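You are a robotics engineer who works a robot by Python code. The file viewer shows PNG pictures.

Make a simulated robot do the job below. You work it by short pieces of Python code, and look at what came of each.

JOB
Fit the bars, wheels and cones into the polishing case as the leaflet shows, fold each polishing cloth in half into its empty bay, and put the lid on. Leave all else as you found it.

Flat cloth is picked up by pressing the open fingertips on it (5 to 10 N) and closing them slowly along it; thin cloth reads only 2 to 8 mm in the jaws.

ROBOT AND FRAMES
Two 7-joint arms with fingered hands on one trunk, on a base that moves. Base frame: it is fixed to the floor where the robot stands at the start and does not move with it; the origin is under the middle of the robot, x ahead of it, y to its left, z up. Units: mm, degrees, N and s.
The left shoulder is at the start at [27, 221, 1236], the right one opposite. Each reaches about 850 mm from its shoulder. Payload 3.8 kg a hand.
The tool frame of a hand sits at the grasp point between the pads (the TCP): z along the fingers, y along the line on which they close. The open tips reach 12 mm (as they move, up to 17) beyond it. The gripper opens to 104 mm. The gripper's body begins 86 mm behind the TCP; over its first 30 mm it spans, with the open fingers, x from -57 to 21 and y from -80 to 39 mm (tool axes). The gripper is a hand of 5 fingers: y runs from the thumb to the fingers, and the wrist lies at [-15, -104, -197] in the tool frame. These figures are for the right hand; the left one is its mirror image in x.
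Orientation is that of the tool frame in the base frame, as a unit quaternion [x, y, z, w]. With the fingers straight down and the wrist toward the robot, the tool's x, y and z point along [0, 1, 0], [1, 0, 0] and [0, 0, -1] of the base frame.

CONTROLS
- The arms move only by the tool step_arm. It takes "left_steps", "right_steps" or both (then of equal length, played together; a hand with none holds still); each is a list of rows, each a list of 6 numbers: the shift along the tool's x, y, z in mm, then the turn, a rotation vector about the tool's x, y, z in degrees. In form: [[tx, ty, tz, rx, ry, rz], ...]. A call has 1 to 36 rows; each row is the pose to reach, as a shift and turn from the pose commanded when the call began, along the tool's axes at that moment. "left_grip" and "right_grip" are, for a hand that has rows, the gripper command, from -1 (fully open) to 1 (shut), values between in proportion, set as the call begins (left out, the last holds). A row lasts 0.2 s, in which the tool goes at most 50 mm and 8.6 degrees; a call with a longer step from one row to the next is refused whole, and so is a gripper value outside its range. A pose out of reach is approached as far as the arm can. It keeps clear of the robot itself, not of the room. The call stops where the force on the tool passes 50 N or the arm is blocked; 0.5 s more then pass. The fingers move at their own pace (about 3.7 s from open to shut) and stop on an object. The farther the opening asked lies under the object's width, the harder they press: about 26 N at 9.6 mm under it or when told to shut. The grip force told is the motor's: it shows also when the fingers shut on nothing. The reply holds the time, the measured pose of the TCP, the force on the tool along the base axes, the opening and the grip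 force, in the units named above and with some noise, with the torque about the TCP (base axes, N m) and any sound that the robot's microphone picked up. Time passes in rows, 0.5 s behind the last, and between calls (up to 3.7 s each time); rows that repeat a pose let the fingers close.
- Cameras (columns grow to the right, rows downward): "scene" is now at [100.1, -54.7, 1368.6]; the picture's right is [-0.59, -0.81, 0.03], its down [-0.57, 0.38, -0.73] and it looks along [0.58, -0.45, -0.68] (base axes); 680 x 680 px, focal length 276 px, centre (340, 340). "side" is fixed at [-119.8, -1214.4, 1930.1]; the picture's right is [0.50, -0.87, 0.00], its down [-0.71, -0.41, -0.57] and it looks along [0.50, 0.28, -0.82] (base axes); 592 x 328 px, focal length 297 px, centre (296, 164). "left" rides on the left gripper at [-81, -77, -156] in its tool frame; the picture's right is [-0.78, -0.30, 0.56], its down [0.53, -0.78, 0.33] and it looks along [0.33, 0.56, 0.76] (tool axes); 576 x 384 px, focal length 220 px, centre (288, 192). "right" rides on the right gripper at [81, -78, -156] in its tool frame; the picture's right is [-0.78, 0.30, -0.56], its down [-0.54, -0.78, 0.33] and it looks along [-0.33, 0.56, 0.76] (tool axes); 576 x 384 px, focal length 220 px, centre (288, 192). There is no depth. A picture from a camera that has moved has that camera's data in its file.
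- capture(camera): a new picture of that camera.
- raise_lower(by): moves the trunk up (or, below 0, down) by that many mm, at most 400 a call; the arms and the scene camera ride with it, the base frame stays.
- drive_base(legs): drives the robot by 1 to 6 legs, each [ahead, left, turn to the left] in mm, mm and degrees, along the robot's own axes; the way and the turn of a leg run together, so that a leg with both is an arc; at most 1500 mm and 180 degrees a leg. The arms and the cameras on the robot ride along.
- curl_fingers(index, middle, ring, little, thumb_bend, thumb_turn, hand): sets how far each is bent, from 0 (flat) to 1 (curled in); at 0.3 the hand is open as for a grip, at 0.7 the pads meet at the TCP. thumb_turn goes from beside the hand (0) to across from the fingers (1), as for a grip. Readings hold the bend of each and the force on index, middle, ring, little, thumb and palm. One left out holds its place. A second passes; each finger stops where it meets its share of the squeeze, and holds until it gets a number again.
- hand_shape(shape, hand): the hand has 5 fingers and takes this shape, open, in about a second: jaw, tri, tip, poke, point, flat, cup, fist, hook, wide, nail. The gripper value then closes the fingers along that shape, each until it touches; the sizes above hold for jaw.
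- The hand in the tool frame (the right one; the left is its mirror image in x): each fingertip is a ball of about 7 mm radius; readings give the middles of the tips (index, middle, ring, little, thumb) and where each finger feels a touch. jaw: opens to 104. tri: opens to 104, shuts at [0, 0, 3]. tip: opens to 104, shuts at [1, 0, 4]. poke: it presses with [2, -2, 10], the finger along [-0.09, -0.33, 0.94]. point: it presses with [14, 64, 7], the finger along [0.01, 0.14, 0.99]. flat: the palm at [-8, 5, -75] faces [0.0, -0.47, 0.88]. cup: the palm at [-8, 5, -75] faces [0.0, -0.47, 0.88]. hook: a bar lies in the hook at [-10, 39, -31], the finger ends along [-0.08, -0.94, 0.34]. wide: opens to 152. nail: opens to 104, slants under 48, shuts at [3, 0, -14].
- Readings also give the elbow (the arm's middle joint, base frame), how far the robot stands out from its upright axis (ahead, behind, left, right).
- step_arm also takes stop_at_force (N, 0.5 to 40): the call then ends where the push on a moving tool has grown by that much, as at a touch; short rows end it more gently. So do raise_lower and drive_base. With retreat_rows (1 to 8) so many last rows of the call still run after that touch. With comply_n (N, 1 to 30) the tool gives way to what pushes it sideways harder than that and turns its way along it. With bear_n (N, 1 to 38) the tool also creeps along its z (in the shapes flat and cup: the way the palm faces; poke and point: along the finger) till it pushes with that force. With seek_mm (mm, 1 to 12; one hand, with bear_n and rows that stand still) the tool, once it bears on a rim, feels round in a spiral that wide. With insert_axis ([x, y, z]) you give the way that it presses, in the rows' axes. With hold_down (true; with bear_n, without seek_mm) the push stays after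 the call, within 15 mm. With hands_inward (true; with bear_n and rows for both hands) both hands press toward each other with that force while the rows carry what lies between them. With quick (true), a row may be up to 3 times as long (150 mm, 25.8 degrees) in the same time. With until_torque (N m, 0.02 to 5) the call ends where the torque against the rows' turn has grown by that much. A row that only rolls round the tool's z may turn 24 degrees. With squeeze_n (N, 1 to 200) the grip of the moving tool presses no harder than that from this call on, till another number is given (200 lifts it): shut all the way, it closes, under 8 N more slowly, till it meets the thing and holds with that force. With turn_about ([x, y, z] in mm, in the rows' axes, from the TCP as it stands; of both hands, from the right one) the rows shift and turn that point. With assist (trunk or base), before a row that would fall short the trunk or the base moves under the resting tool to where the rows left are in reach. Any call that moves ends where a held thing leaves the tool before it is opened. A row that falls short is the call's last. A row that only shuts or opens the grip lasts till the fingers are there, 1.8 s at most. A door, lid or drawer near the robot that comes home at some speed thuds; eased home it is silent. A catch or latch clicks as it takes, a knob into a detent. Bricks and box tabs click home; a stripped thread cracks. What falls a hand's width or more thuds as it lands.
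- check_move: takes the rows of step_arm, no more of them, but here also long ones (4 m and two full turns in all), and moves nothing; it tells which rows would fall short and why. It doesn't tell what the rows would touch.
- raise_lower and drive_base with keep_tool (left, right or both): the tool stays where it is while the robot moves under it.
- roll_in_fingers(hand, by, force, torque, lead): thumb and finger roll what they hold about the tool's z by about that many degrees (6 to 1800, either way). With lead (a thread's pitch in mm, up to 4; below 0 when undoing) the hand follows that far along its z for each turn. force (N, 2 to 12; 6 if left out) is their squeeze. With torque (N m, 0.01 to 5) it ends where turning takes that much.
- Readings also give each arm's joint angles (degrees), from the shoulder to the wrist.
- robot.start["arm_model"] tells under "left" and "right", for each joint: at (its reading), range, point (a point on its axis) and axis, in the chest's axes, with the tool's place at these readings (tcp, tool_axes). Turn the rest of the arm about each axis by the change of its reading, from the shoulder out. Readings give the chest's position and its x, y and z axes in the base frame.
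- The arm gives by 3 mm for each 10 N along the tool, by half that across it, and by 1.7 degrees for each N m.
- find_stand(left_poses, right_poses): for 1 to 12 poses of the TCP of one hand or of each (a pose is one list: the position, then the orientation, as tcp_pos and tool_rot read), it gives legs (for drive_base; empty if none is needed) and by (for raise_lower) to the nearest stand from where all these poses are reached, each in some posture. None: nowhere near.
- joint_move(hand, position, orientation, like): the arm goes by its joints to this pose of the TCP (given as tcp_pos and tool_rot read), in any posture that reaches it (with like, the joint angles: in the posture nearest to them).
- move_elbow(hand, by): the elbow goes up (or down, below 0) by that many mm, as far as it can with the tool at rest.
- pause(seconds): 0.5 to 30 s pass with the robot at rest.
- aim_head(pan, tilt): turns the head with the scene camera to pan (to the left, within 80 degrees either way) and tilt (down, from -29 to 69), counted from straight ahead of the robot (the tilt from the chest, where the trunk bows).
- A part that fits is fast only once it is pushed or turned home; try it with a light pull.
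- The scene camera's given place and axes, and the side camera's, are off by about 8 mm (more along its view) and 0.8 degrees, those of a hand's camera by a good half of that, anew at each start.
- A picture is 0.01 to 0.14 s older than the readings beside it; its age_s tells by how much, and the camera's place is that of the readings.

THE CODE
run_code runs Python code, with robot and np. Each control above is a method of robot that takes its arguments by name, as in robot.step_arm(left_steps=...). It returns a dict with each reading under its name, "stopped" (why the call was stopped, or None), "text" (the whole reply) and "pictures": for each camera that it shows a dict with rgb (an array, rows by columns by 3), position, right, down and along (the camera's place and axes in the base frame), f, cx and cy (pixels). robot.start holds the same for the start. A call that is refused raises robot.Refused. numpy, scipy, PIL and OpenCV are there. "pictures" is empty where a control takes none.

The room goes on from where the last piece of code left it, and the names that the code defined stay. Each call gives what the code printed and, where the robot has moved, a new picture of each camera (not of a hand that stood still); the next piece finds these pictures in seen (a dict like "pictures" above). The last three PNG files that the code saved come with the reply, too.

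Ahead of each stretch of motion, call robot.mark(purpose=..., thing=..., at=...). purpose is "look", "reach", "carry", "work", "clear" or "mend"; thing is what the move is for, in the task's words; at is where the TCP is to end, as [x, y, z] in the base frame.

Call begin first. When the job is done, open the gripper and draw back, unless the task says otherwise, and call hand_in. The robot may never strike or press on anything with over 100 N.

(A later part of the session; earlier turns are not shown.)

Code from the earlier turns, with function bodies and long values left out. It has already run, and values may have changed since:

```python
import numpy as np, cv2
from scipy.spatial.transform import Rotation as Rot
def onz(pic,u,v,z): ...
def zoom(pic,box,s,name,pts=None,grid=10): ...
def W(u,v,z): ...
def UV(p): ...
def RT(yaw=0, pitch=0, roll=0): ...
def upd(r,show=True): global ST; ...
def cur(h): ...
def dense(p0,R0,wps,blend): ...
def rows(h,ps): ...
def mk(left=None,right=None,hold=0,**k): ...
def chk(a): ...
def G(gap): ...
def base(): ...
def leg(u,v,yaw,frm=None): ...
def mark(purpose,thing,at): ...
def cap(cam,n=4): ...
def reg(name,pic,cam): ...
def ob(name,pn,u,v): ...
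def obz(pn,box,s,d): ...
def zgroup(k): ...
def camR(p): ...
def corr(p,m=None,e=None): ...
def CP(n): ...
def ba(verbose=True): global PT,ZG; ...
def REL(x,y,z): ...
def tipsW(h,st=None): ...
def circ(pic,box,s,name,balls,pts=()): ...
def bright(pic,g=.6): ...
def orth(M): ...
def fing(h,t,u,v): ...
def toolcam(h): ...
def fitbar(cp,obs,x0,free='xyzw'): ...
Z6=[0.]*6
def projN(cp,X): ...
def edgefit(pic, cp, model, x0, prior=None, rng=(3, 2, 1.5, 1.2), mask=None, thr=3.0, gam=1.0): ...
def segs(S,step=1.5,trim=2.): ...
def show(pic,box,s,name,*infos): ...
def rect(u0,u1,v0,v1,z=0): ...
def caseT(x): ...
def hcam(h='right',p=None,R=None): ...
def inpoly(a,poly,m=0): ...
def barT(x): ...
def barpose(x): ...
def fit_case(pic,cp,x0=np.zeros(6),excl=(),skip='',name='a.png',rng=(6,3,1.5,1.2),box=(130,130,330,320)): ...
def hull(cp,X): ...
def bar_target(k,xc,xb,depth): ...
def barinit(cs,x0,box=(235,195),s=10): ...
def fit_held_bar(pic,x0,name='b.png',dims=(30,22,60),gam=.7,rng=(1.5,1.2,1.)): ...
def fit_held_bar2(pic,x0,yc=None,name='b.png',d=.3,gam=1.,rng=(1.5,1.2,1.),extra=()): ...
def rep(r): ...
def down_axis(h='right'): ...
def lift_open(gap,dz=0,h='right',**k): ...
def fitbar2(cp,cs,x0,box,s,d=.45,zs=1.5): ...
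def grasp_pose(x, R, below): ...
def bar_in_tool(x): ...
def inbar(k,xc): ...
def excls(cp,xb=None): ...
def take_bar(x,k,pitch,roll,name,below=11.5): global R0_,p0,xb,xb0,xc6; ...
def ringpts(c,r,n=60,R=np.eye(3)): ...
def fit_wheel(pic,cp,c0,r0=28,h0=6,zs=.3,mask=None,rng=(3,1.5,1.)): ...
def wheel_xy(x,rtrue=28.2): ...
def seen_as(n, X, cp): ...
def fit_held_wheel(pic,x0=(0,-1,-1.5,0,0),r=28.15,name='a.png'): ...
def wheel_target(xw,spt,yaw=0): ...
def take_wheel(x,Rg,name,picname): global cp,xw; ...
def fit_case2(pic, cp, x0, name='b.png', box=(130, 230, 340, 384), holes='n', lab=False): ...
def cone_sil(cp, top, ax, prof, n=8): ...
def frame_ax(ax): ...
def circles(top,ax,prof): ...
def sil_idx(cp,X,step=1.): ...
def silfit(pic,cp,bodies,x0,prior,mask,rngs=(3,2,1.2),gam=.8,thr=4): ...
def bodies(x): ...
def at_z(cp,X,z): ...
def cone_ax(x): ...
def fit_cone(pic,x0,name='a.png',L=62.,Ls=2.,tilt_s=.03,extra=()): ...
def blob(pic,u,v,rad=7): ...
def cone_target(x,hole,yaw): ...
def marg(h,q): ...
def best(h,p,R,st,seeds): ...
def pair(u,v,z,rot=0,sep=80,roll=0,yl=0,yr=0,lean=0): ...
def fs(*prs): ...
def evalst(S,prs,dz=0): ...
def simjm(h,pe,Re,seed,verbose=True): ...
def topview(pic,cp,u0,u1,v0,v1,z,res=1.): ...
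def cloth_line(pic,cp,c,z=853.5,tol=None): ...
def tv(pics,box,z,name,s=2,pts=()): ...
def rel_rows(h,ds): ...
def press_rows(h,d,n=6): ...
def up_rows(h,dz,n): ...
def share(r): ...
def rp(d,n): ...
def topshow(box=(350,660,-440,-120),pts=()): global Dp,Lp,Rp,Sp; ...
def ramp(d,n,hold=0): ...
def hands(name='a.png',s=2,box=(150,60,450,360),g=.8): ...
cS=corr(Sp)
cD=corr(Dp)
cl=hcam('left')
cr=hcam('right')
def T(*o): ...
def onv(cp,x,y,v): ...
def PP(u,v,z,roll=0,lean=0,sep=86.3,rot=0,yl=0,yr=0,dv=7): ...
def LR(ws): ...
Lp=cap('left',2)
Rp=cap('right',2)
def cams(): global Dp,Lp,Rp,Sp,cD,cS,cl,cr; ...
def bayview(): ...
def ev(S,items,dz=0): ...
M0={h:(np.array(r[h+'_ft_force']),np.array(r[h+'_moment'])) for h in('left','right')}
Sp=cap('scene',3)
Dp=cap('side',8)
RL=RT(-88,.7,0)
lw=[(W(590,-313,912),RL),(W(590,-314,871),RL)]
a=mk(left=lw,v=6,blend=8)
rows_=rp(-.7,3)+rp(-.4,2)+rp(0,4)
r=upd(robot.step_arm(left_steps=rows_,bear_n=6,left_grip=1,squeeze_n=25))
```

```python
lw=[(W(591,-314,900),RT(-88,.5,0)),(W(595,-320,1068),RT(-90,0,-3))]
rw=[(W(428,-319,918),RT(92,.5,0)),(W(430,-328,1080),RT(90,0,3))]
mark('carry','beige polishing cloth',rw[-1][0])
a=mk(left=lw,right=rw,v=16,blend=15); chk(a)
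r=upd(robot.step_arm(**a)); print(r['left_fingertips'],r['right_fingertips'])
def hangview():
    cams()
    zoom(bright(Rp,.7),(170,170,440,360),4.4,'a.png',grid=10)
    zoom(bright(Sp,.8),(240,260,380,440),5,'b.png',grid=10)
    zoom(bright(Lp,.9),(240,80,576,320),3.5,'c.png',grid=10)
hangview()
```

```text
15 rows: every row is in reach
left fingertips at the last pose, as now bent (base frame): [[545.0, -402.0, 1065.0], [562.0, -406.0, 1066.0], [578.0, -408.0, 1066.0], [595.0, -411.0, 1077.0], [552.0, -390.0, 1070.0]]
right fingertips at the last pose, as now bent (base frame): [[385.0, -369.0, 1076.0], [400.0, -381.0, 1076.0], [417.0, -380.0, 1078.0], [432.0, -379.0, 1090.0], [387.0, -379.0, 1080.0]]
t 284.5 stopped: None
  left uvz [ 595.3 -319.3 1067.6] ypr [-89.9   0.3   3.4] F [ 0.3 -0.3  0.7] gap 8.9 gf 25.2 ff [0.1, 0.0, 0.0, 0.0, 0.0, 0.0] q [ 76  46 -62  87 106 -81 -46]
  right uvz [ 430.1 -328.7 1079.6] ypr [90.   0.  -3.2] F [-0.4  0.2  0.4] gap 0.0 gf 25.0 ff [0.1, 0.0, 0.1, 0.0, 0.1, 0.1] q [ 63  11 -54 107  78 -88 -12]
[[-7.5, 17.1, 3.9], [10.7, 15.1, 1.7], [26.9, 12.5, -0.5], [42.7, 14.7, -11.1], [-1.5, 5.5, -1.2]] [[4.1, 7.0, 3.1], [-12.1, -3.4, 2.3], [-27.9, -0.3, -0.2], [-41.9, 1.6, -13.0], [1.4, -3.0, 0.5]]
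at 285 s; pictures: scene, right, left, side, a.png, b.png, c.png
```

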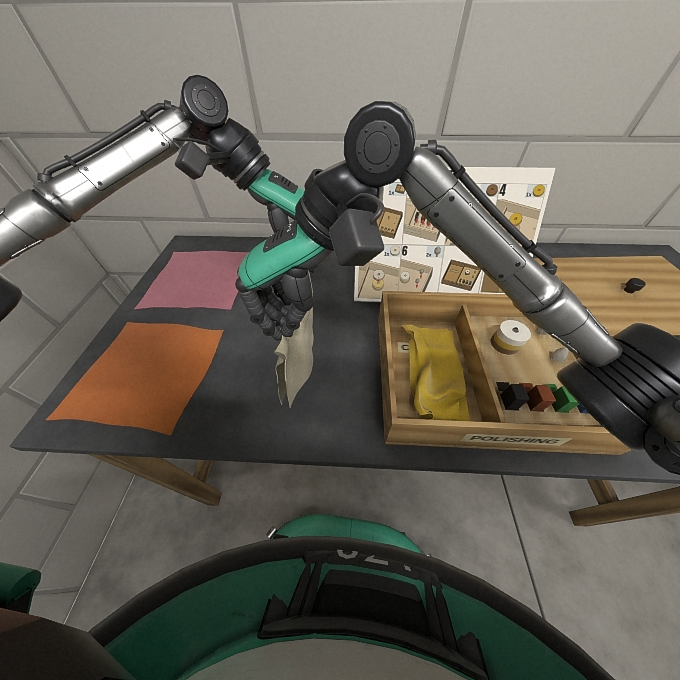

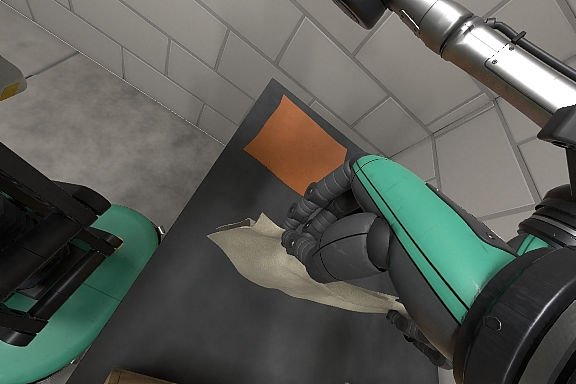

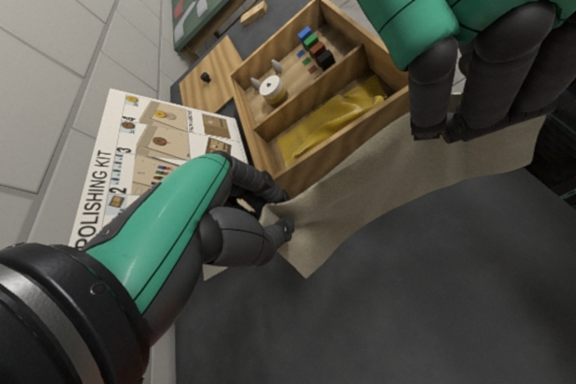

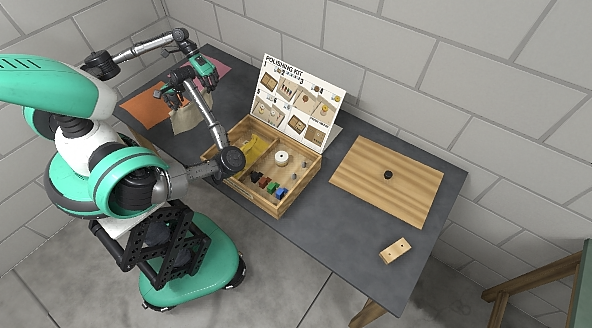

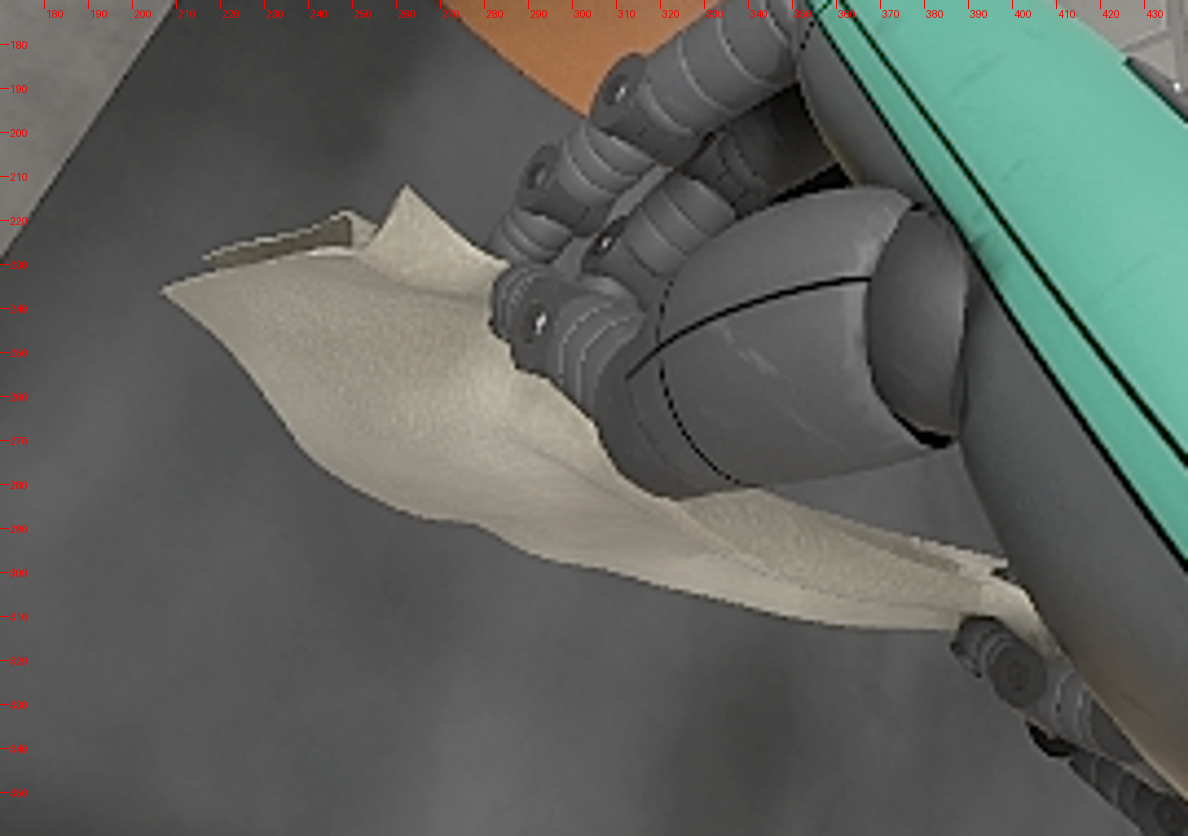

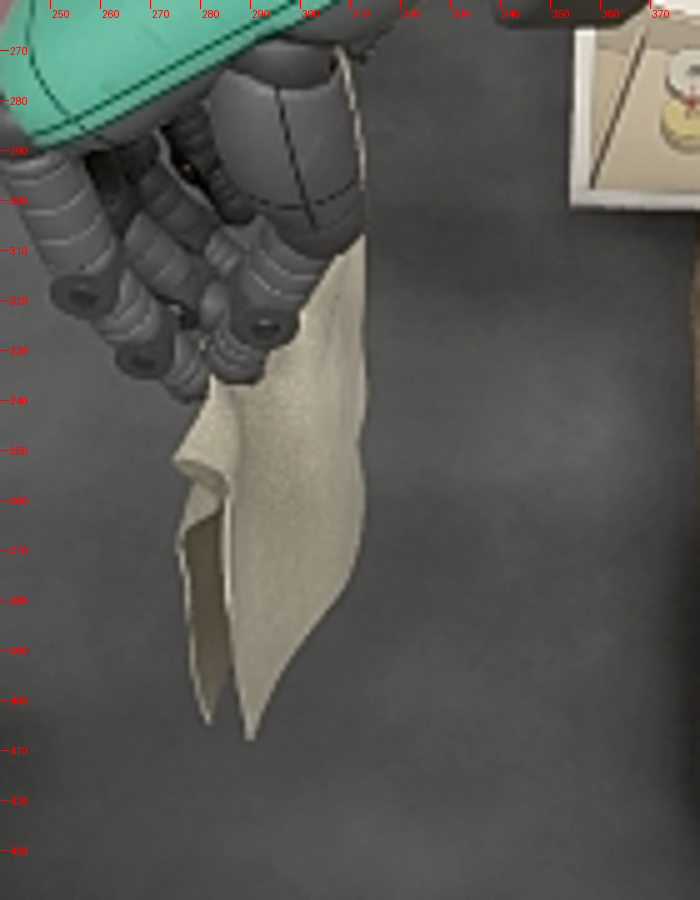

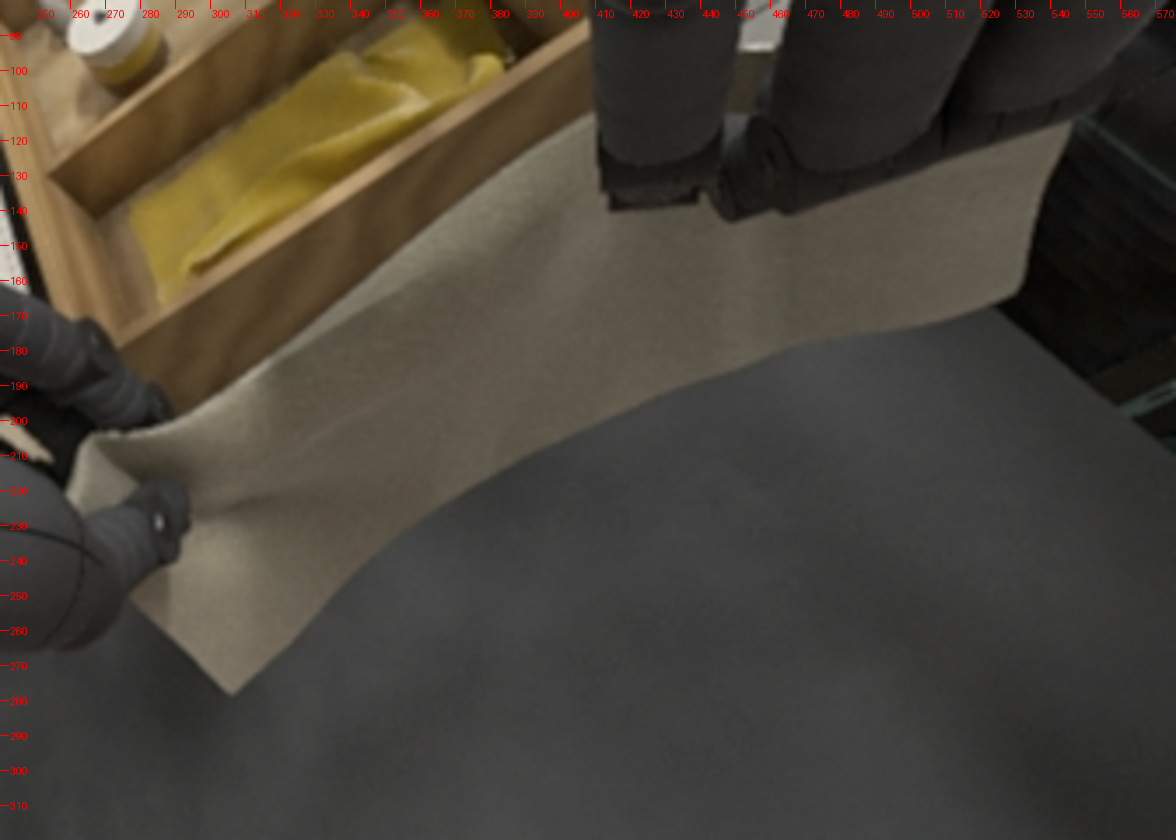

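```python
print('near left flap'); T((cS,281.5,404.7),(cr,215.8,228.5),(cl,530.5,164))
print('near right flap'); T((cS,290,408.2),(cr,206.5,236))
print('near crest'); T((cS,274.8,352),(cr,262.5,212))
zoom(bright(cap('side',8),.8),(160,80,230,145),13,'b.png',grid=10)
for v in (-300,-310,-320,-330): print(onv(cl,306,278.5,v), onv(cl,400,205,v))
```

```text
near left flap
[ 383.2 -309.7  958.1] [1.8, 1.1, 2.9]
near right flap
[ 377.9 -325.5  960.6] [0.4, 0.4]
near crest
[ 399.5 -319.1 1074.9] [1.7, 1.7]
[ 638.3 -300.   961. ] [ 504.4 -300.  1047.6]
[ 658.2 -310.   916.2] [ 501.9 -310.  1017.4]
[ 678.1 -320.   871.5] [ 499.5 -320.   987.1]
[ 698.  -330.   826.8] [ 497.  -330.   956.9]
at 285 s; pictures: b.png
```

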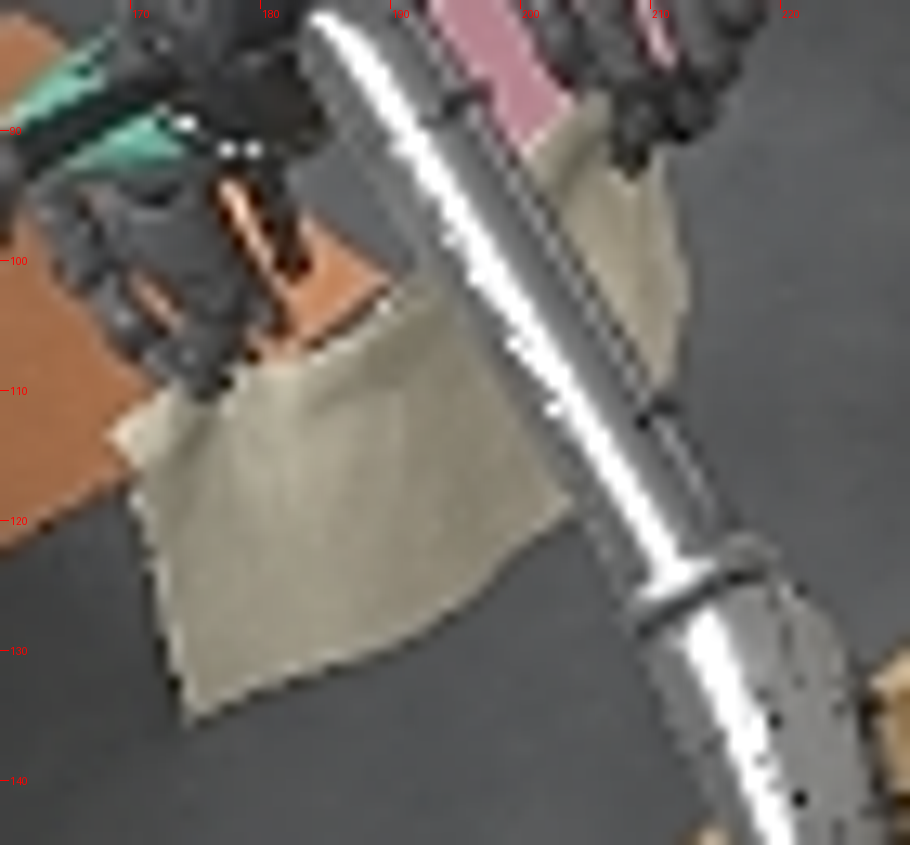

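```python
def HL(u,v,z,roll=12,lean=0,yaw=0): return (W(u,v+3.5,z+1),pair(0,0,0,roll=roll,lean=lean,yl=yaw)[0][1])
def HR(u,v,z,roll=12,lean=0,yaw=0): return (W(u,v,z-6),pair(0,0,0,roll=roll,lean=lean,yr=yaw)[1][1])
def mk2(lw,rw,v=20,w=7,blend=30,hold=0):
    # both hands keep step with each other at every waypoint
    from scipy.spatial.transform import Slerp
    P={h:[cur(h)]+list(ws) for h,ws in(('left',lw),('right',rw))}
    K=len(lw); vs=np.broadcast_to(v,K)
    c=[0]
    for i in range(K):
        c.append(c[-1]+max(max(np.linalg.norm(P[h][i+1][0]-P[h][i][0])/vs[i],np.degrees(Rot.from_matrix(P[h][i][1].T@P[h][i+1][1]).magnitude())/w) for h in P)+1e-6)
    c=np.array(c); pad=blend/np.mean(vs)
    N=int(np.ceil(c[-1]+pad)); ts=np.linspace(0,c[-1]+pad,N+1)[1:]
    out={}
    for h in P:
        X=np.array([p for p,_ in P[h]]); sl=Slerp(c,Rot.from_matrix([R for _,R in P[h]])); ps=[]
        for t in ts:
            tt=np.clip(t-np.linspace(0,pad,15),0,c[-1])
            ps.append((np.array([np.interp(tt,c,X[:,j]).mean() for j in range(3)]),sl(tt).mean().as_matrix()))
        rr=rows(h,ps); out[h+'_steps']=rr+[rr[-1]]*hold
    return out
lw=[HL(602,-500,1060,10),HL(602,-516,968),HL(602,-532,944),HL(602,-568,914,lean=-5),HL(602,-591,895,lean=-10)]
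rw=[HR(437,-508,1088,10),HR(437,-518,1000),HR(437,-536,972),HR(437,-582,930),HR(437,-615,901)]
a=mk2(lw,rw,v=[20,15,12,12,11],blend=28); chk(a)
mark('carry','beige polishing cloth',rw[-1][0])
r=upd(robot.step_arm(**a)); bayview()
```

```text
30 rows: every row is in reach
left fingertips at the last pose, as now bent (base frame): [[521.0, -669.0, 887.0], [538.0, -669.0, 893.0], [554.0, -668.0, 899.0], [565.0, -674.0, 914.0], [527.0, -658.0, 896.0]]
right fingertips at the last pose, as now bent (base frame): [[360.0, -654.0, 890.0], [375.0, -666.0, 894.0], [390.0, -665.0, 901.0], [401.0, -664.0, 916.0], [360.0, -664.0, 894.0]]
t 291.2 stopped: None
  left uvz [ 601.1 -587.9  894.9] ypr [-88.2  -9.8 -12.3] F [0.2 0.1 0.9] gap 8.9 gf 25.0 ff [0.1, 0.0, 0.1, 0.0, 0.0, 0.0] q [ 73   3 -83  63  71 -56 -30]
  right uvz [ 437.9 -615.2  894.6] ypr [90.  -0.1 12.2] F [-0.2 -0.1  0.5] gap 0.0 gf 25.0 ff [0.1, 0.1, 0.0, 0.0, 0.0, 0.0] q [ 19  64 -34 120  86 -60 -64]
at 291 s; pictures: scene, right, left, side, c.png, a.png, b.png
```

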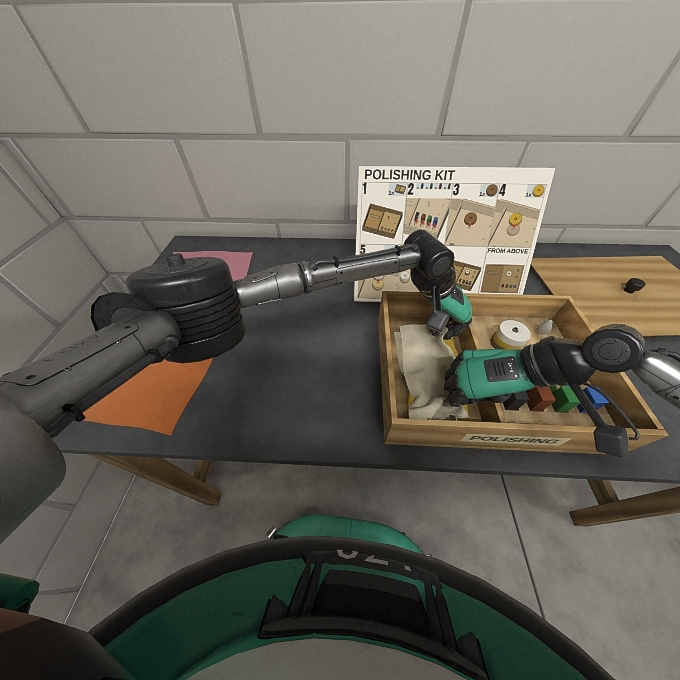

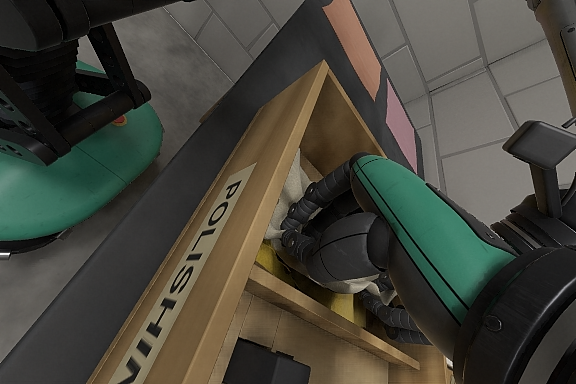

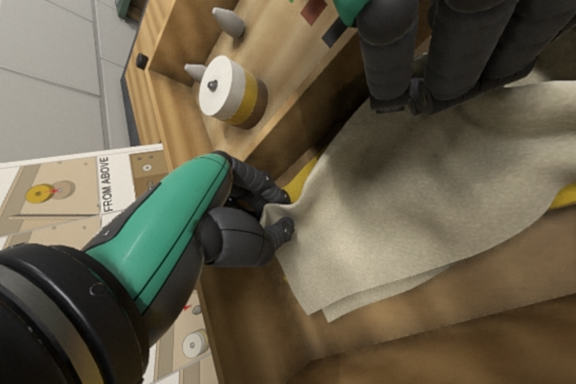

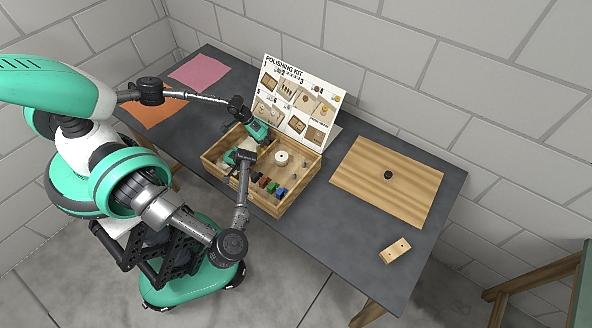

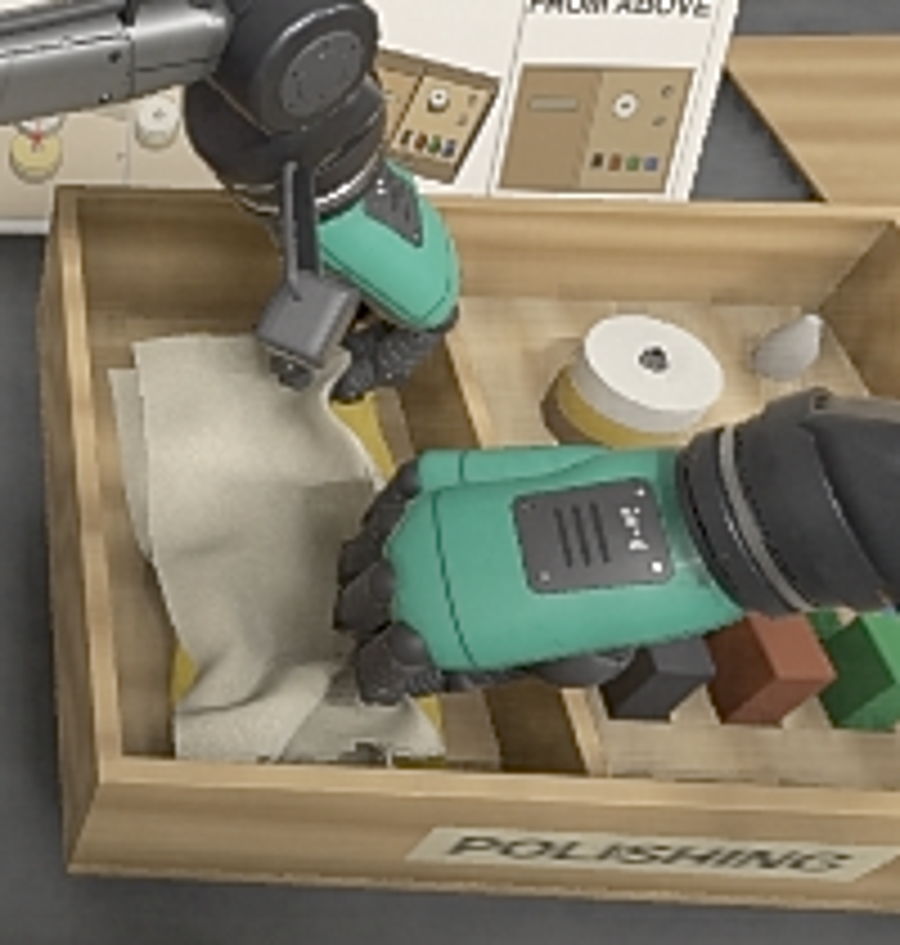

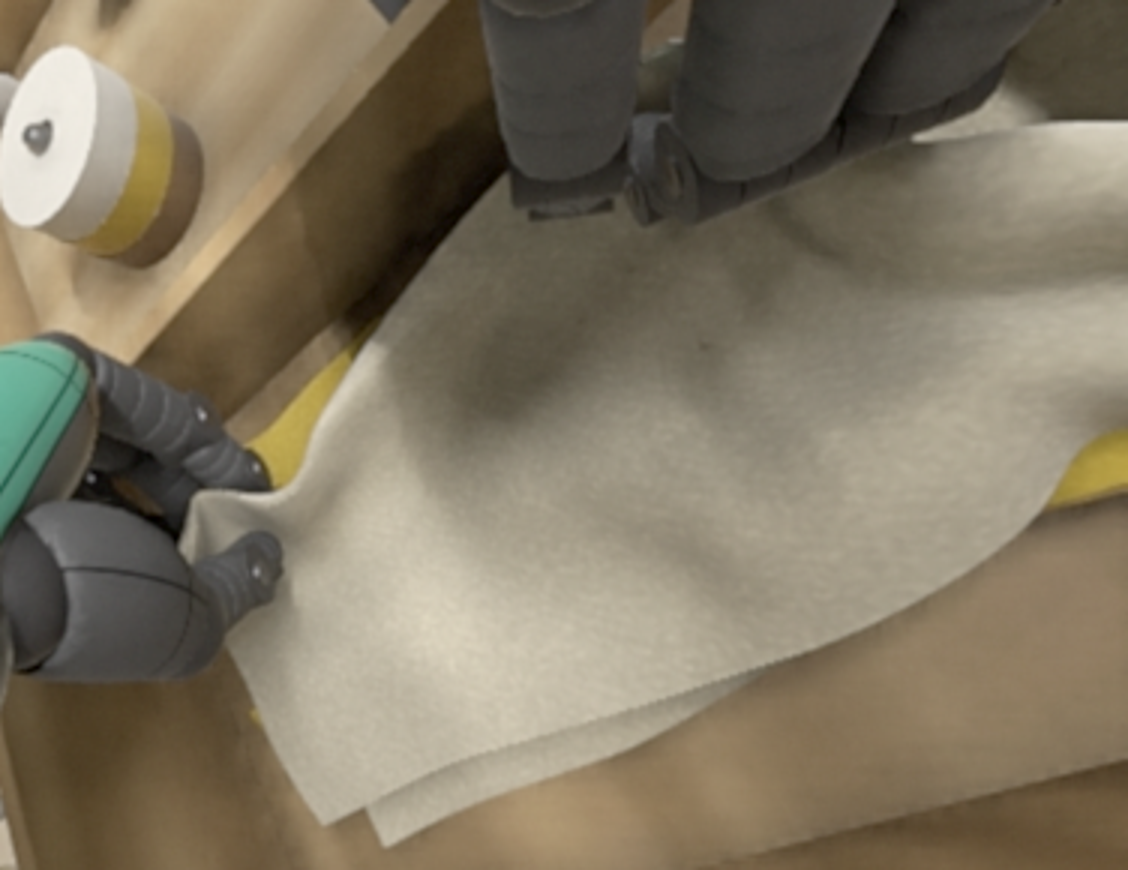

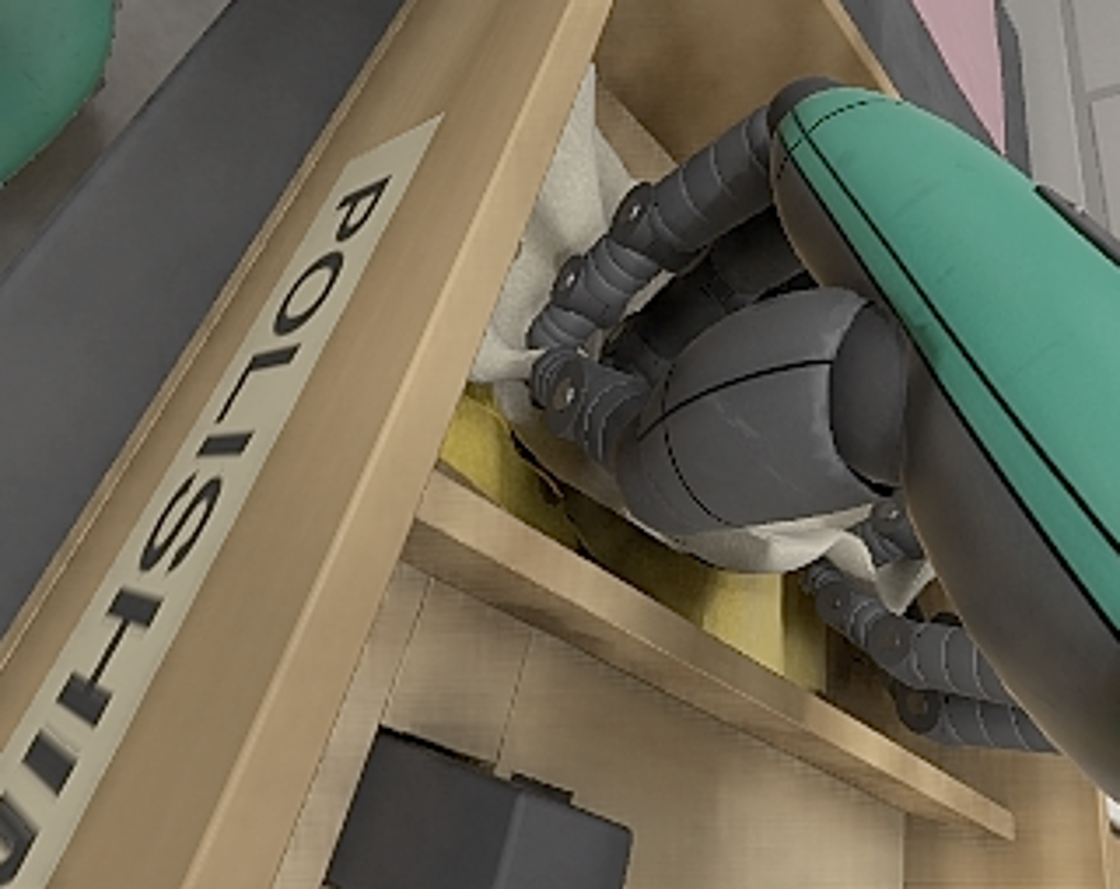

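```python
O=pair(505,17,863,rot=-4.9,sep=88,roll=3); Oh=pair(505,17,1080,rot=0,sep=88,roll=8)
items=[('pinch','left',O[0]),('pinch','right',O[1]),('hi','left',Oh[0]),('hi','right',Oh[1])]
for S in [(86,-170,-5.3),(86,-130,-5.3),(86,-170,0),(86,-90,-5.3)]: ev(S,items)
print(base())
```

```text
stand (86, -170, -5.3) 0
   pinch left [ 52  53 -60  82 103 -67 -76] 0.0 0.0 elbow [ 311.  248. 1117.]
   pinch right [ 49   1 -77  90  49 -61 -12] 0.0 0.0 elbow [ 306. -390. 1035.]
   hi left [ 68  62 -52  97 106 -79 -56] 0.0 0.0 elbow [ 306.  279. 1186.]
   hi right [ 71  -2 -66 102  65 -80  -5] 0.0 0.0 elbow [ 368. -382. 1135.]
stand (86, -130, -5.3) 0
   pinch left [ 54  49 -62  83  99 -65 -71] 0.0 0.0 elbow [ 323.  274. 1111.]
   pinch right [ 48   9 -76  97  51 -62 -13] 0.0 0.0 elbow [ 300. -388. 1031.]
   hi left [ 70  57 -53  98 103 -78 -51] 0.0 0.0 elbow [ 324.  304. 1182.]
   hi right [ 70   6 -64 108  68 -81  -6] 0.0 0.0 elbow [ 365. -379. 1130.]
stand (86, -170, 0) 0
   pinch left [ 56  44 -62  75 100 -70 -78] 0.0 0.0 elbow [ 304.  234. 1109.]
   pinch right [ 48   6 -75  94  47 -62  -9] 0.0 0.0 elbow [ 323. -395. 1031.]
   hi left [ 72  53 -54  92 104 -81 -57] 0.0 0.0 elbow [ 302.  268. 1180.]
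   hi right [ 70   4 -64 106  64 -81  -2] 0.0 0.0 elbow [ 387. -382. 1132.]
stand (86, -90, -5.3) 0
   pinch left [ 55  45 -64  83  96 -64 -66] 0.0 0.0 elbow [ 336.  296. 1106.]
   pinch right [ 47  16 -74 103  53 -62 -15] 0.0 0.0 elbow [ 291. -384. 1032.]
   hi left [ 72  52 -55  99  99 -77 -46] 0.0 0.0 elbow [ 342.  326. 1178.]
   hi right [ 69  13 -62 114  71 -81  -7] 0.0 0.0 elbow [ 357. -376. 1127.]
[  86.5 -415.2   -5.3]
at 291 s; pictures: none, as the robot has not moved
```

```python
mark('clear','beige polishing cloth',W(440,-620,990))
lw=[HL(603,-595,894,lean=-10),HL(603,-596,905,lean=-10),HL(602,-594,950,lean=-8)]
rw=[HR(440,-620,900),HR(440,-618,912),HR(440,-612,955)]
a=mk2(lw,rw,v=[2.5,6,14],blend=6); chk(a)
r=upd(robot.step_arm(**a,left_grip=G(30),right_grip=G(30)))
cams(); zoom(bright(Lp,.7),(200,40,576,330),3,'a.png',grid=0); zoom(bright(Rp,.7),(130,130,450,384),3.5,'b.png',grid=0)
```

```text
9 rows: every row is in reach
left fingertips at the last pose, as now bent (base frame): [[522.0, -672.0, 944.0], [539.0, -672.0, 950.0], [554.0, -671.0, 956.0], [566.0, -676.0, 970.0], [527.0, -661.0, 952.0]]
right fingertips at the last pose, as now bent (base frame): [[362.0, -651.0, 944.0], [377.0, -663.0, 949.0], [392.0, -662.0, 955.0], [404.0, -661.0, 971.0], [363.0, -662.0, 949.0]]
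t 293.5 stopped: None
  left uvz [ 602.3 -590.   951.3] ypr [-88.   -8.  -12.5] F [0.1 0.1 1. ] gap 30.0 gf 0.1 ff [0.0, 0.1, 0.0, 0.0, 0.1, 0.0] q [ 77   5 -81  68  74 -60 -27]
  right uvz [ 439.7 -612.4  949.3] ypr [90.  -0.1 12.2] F [-0.2 -0.1  0. ] gap 30.0 gf 0.1 ff [0.0, 0.0, 0.0, 0.0, 0.0, 0.0] q [ 24  65 -31 124  90 -65 -59]
at 294 s; pictures: scene, right, left, side, a.png, b.png
```

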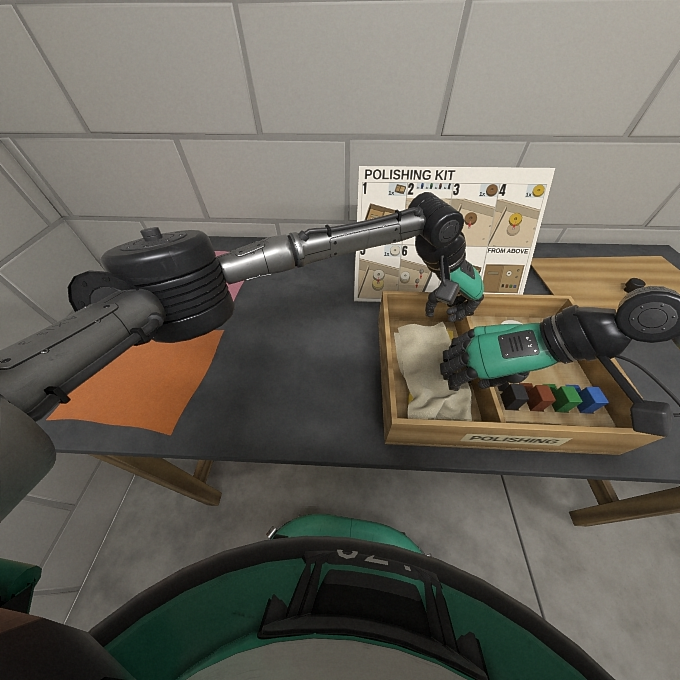

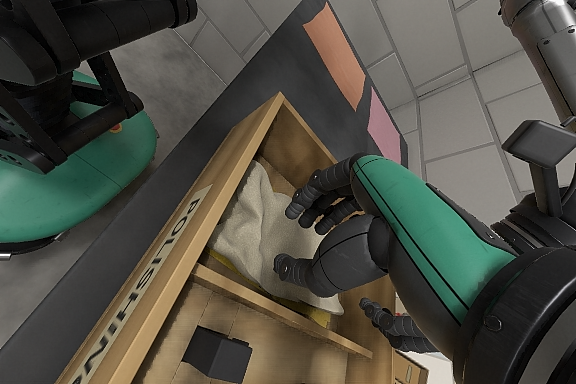

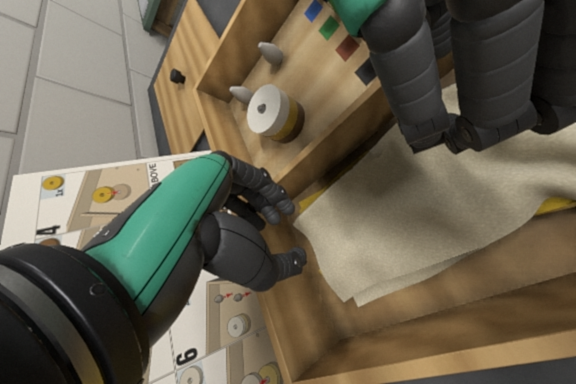

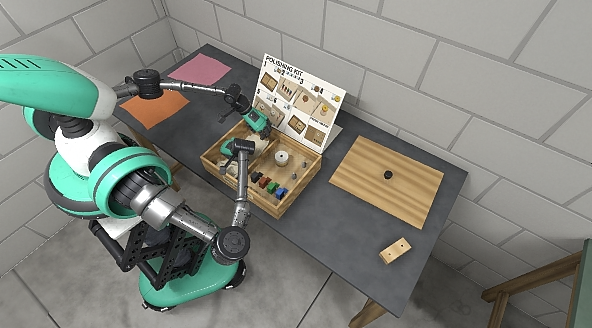

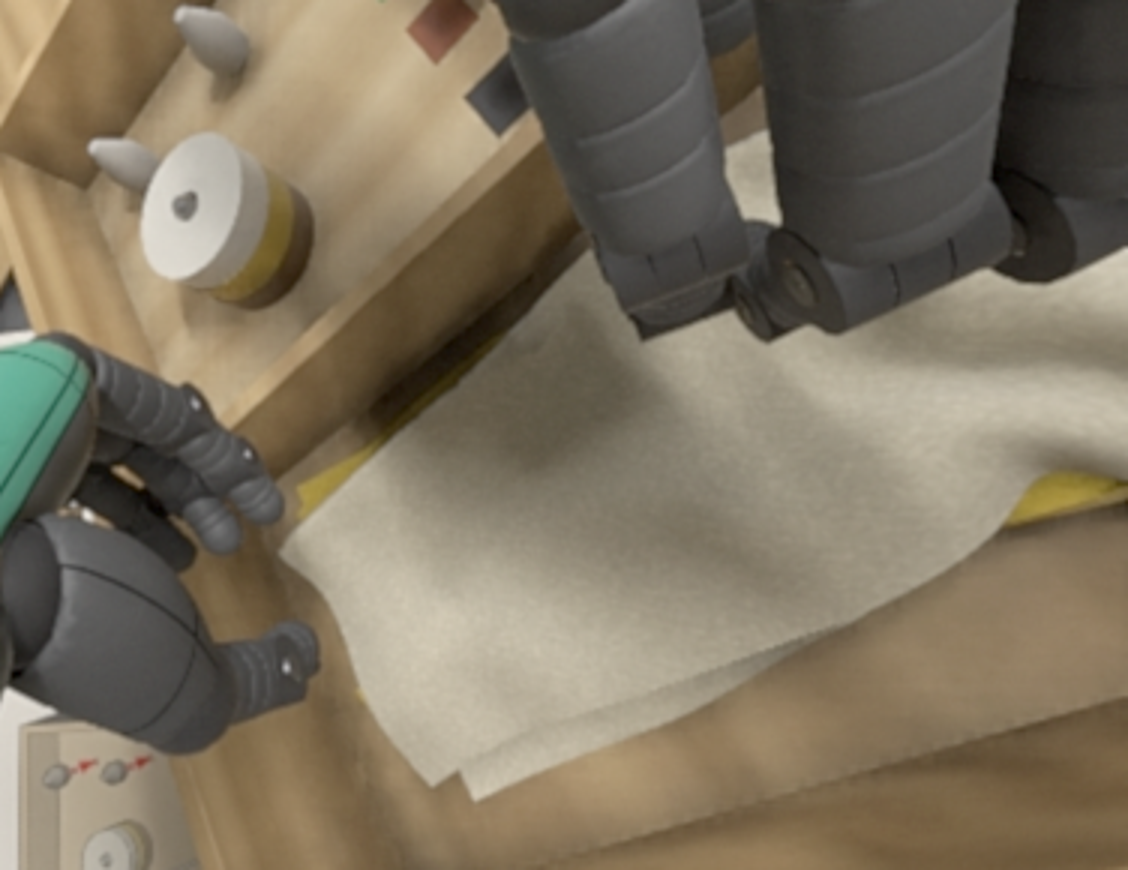

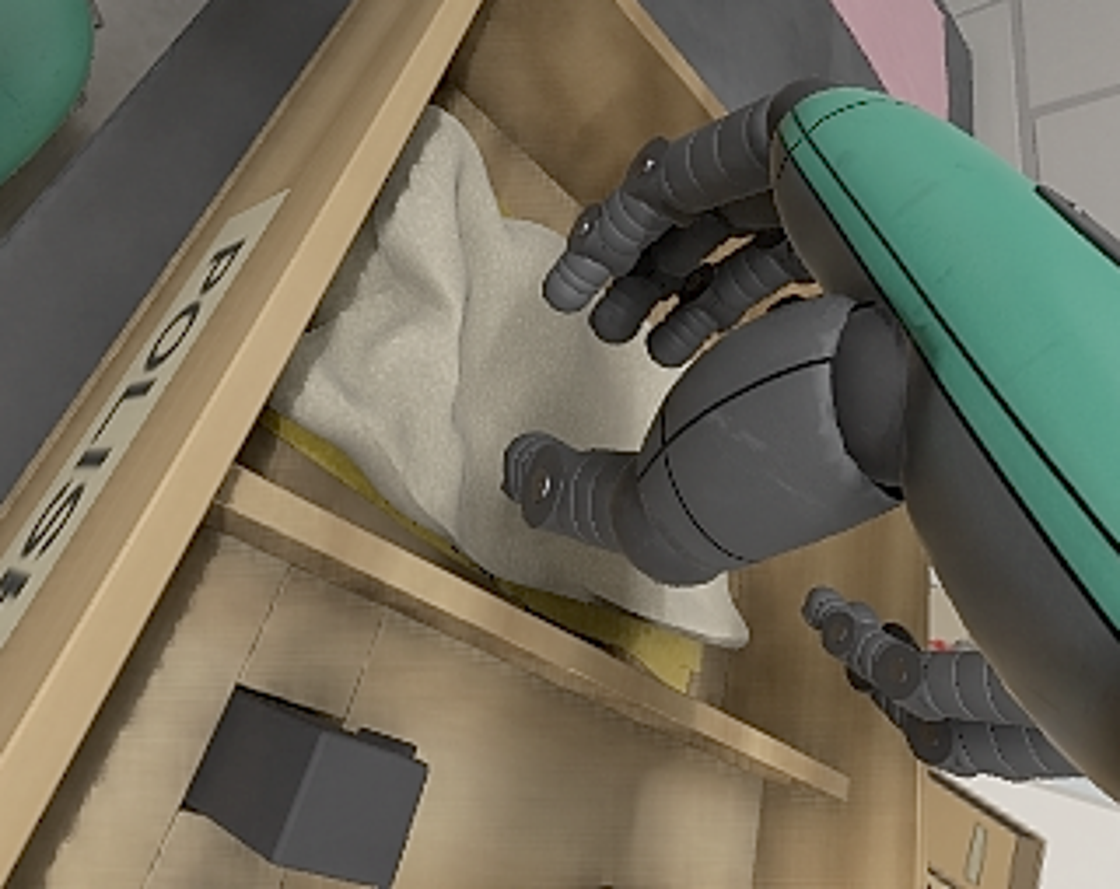

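```python
rot=-4.9
lw=[HL(602,-580,995,10,lean=-5),HL(596,-390,995,5,yaw=rot),HL(593,-296,935,3,yaw=rot)]
rw=[HR(438,-595,1000,10),HR(424,-390,1000,5,yaw=rot),HR(417,-281,935,3,yaw=rot)]
a=mk2(lw,rw,v=[25,36,30],blend=50); chk(a)
mark('reach','orange polishing cloth',W(417,24,863))
r=upd(robot.step_arm(**a,left_grip=G(57),right_grip=G(57)))
cams(); tv([(bright(Sp,.8),cS),(bright(Dp,.8),cD)],(360,680,-675,-475),870,'a.png',s=2.5)
zoom(bright(Sp,.8),(370,280,520,450),6,'b.png',grid=0)
```

```text
14 rows: every row is in reach
left fingertips at the last pose, as now bent (base frame): [[545.0, -380.0, 932.0], [562.0, -384.0, 933.0], [577.0, -387.0, 937.0], [591.0, -393.0, 950.0], [560.0, -337.0, 933.0]]
right fingertips at the last pose, as now bent (base frame): [[380.0, -304.0, 926.0], [397.0, -308.0, 927.0], [414.0, -310.0, 932.0], [428.0, -311.0, 944.0], [377.0, -351.0, 927.0]]
t 296.8 stopped: None
  left uvz [ 593.8 -292.7  935.9] ypr [-95.1   0.   -3. ] F [ 0.4 -0.1  0.6] gap 55.6 gf 0.0 ff [0.0, 0.1, 0.0, 0.0, 0.0, 0.0] q [ 62  50 -65  88 102 -68 -64]
  right uvz [ 417.1 -280.2  929.7] ypr [85.2  0.3  3. ] F [-0.1 -0.1  0. ] gap 55.9 gf 0.1 ff [0.0, 0.0, 0.0, 0.0, 0.0, 0.1] q [ 46  10 -66 106  51 -73 -14]
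at 297 s; pictures: scene, right, left, side, a.png, b.png
```

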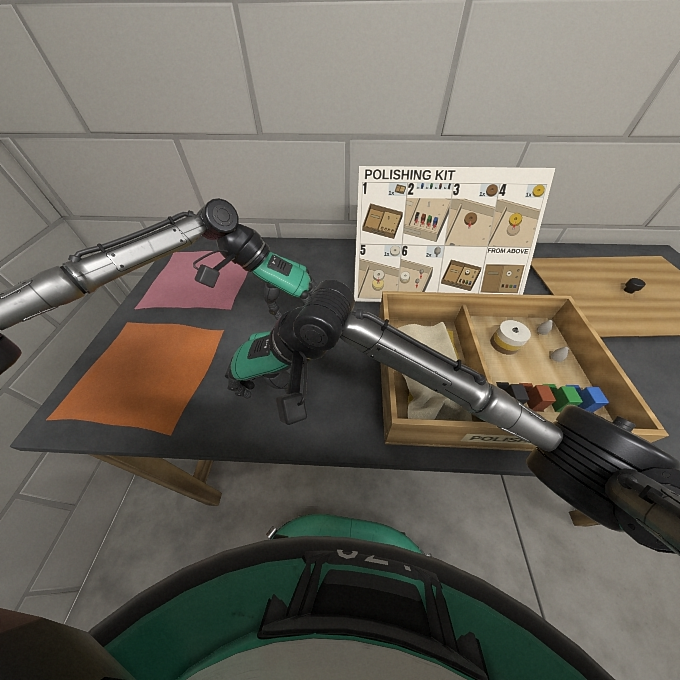

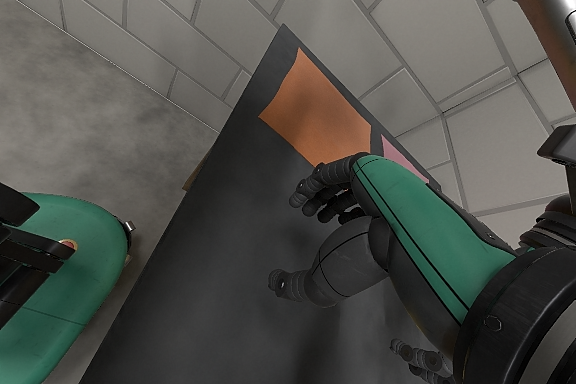

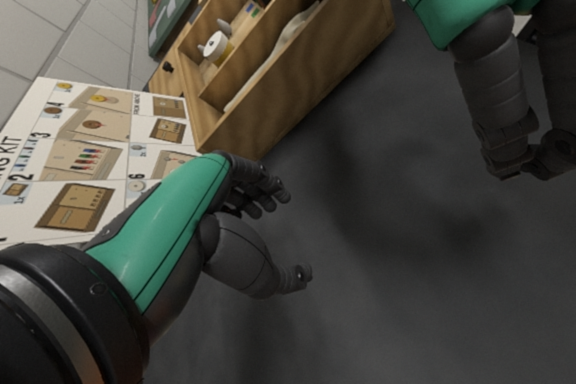

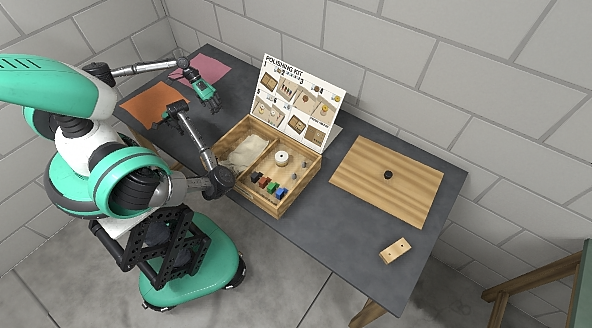

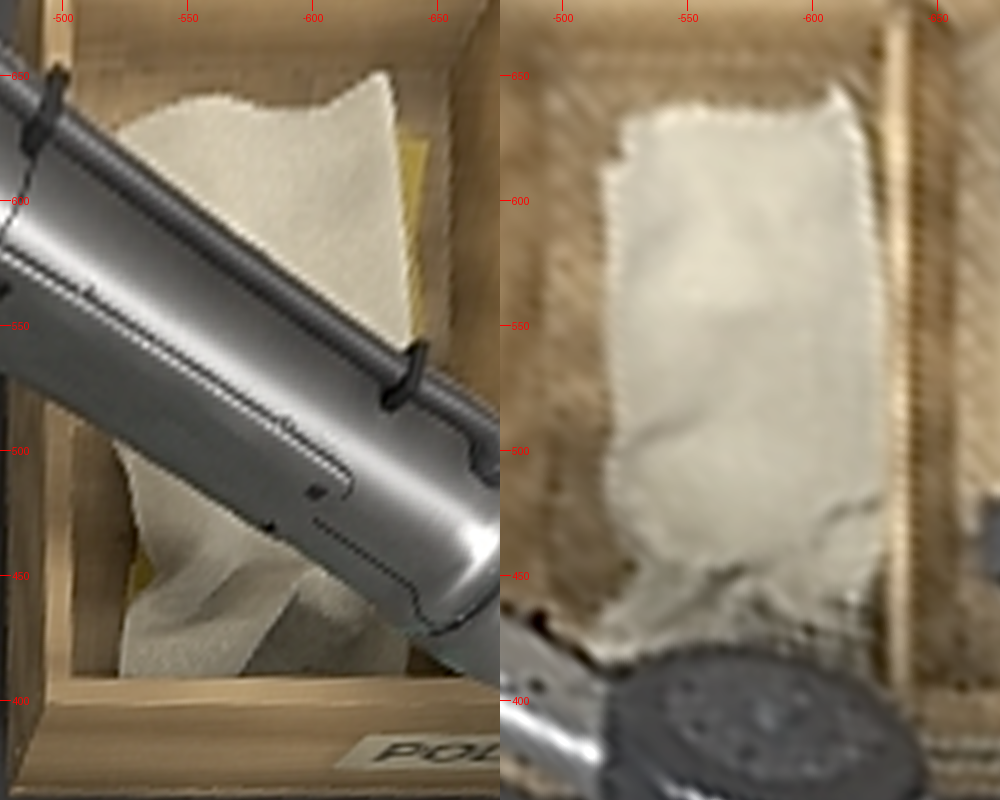

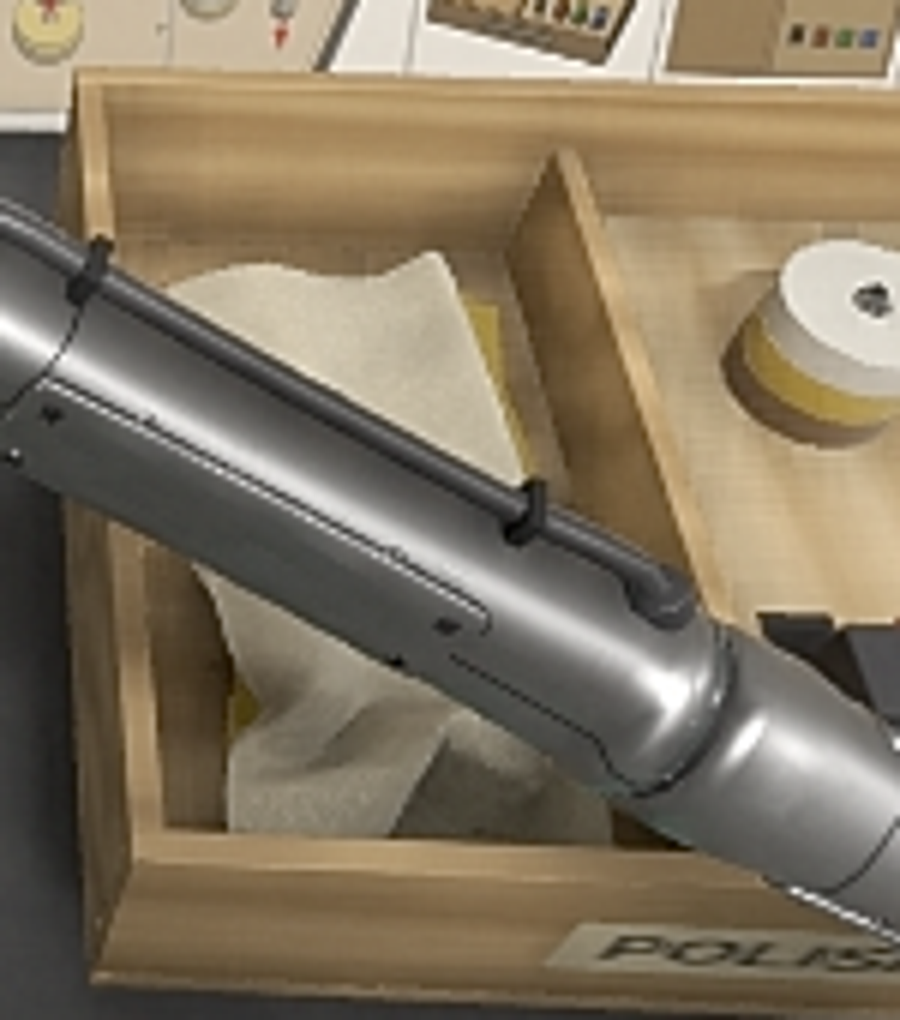

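```python
mark('reach','orange polishing cloth',W(417,24,863))
r=upd(robot.drive_base(legs=[leg(86.5,-110,-5.3)])); print(base())
cams(); tv([(bright(Sp,.8),cS),(bright(Lp,.8),cl),(bright(Rp,.8),cr)],(340,700,-150,190),853.5,'a.png',s=1.6,pts=[UV(cur(h)[0]) for h in('left','right')])
```

```text
t 299.4 stopped: None
  left uvz [595.3  11.9 935.8] ypr [-95.4  -0.2  -3. ] F [0.  0.  0.6] gap 55.6 gf 0.1 ff [0.0, 0.0, 0.0, 0.0, 0.0, 0.0] q [ 62  50 -65  88 102 -68 -64]
  right uvz [418.1  24.3 929.9] ypr [85.   0.4  3. ] F [-0.1 -0.   0. ] gap 55.9 gf 0.0 ff [0.1, 0.1, 0.0, 0.0, 0.0, 0.0] q [ 46  10 -66 106  51 -73 -14]
[  89.4 -106.8   -5.1]
at 299 s; pictures: scene, right, left, side, a.png
```

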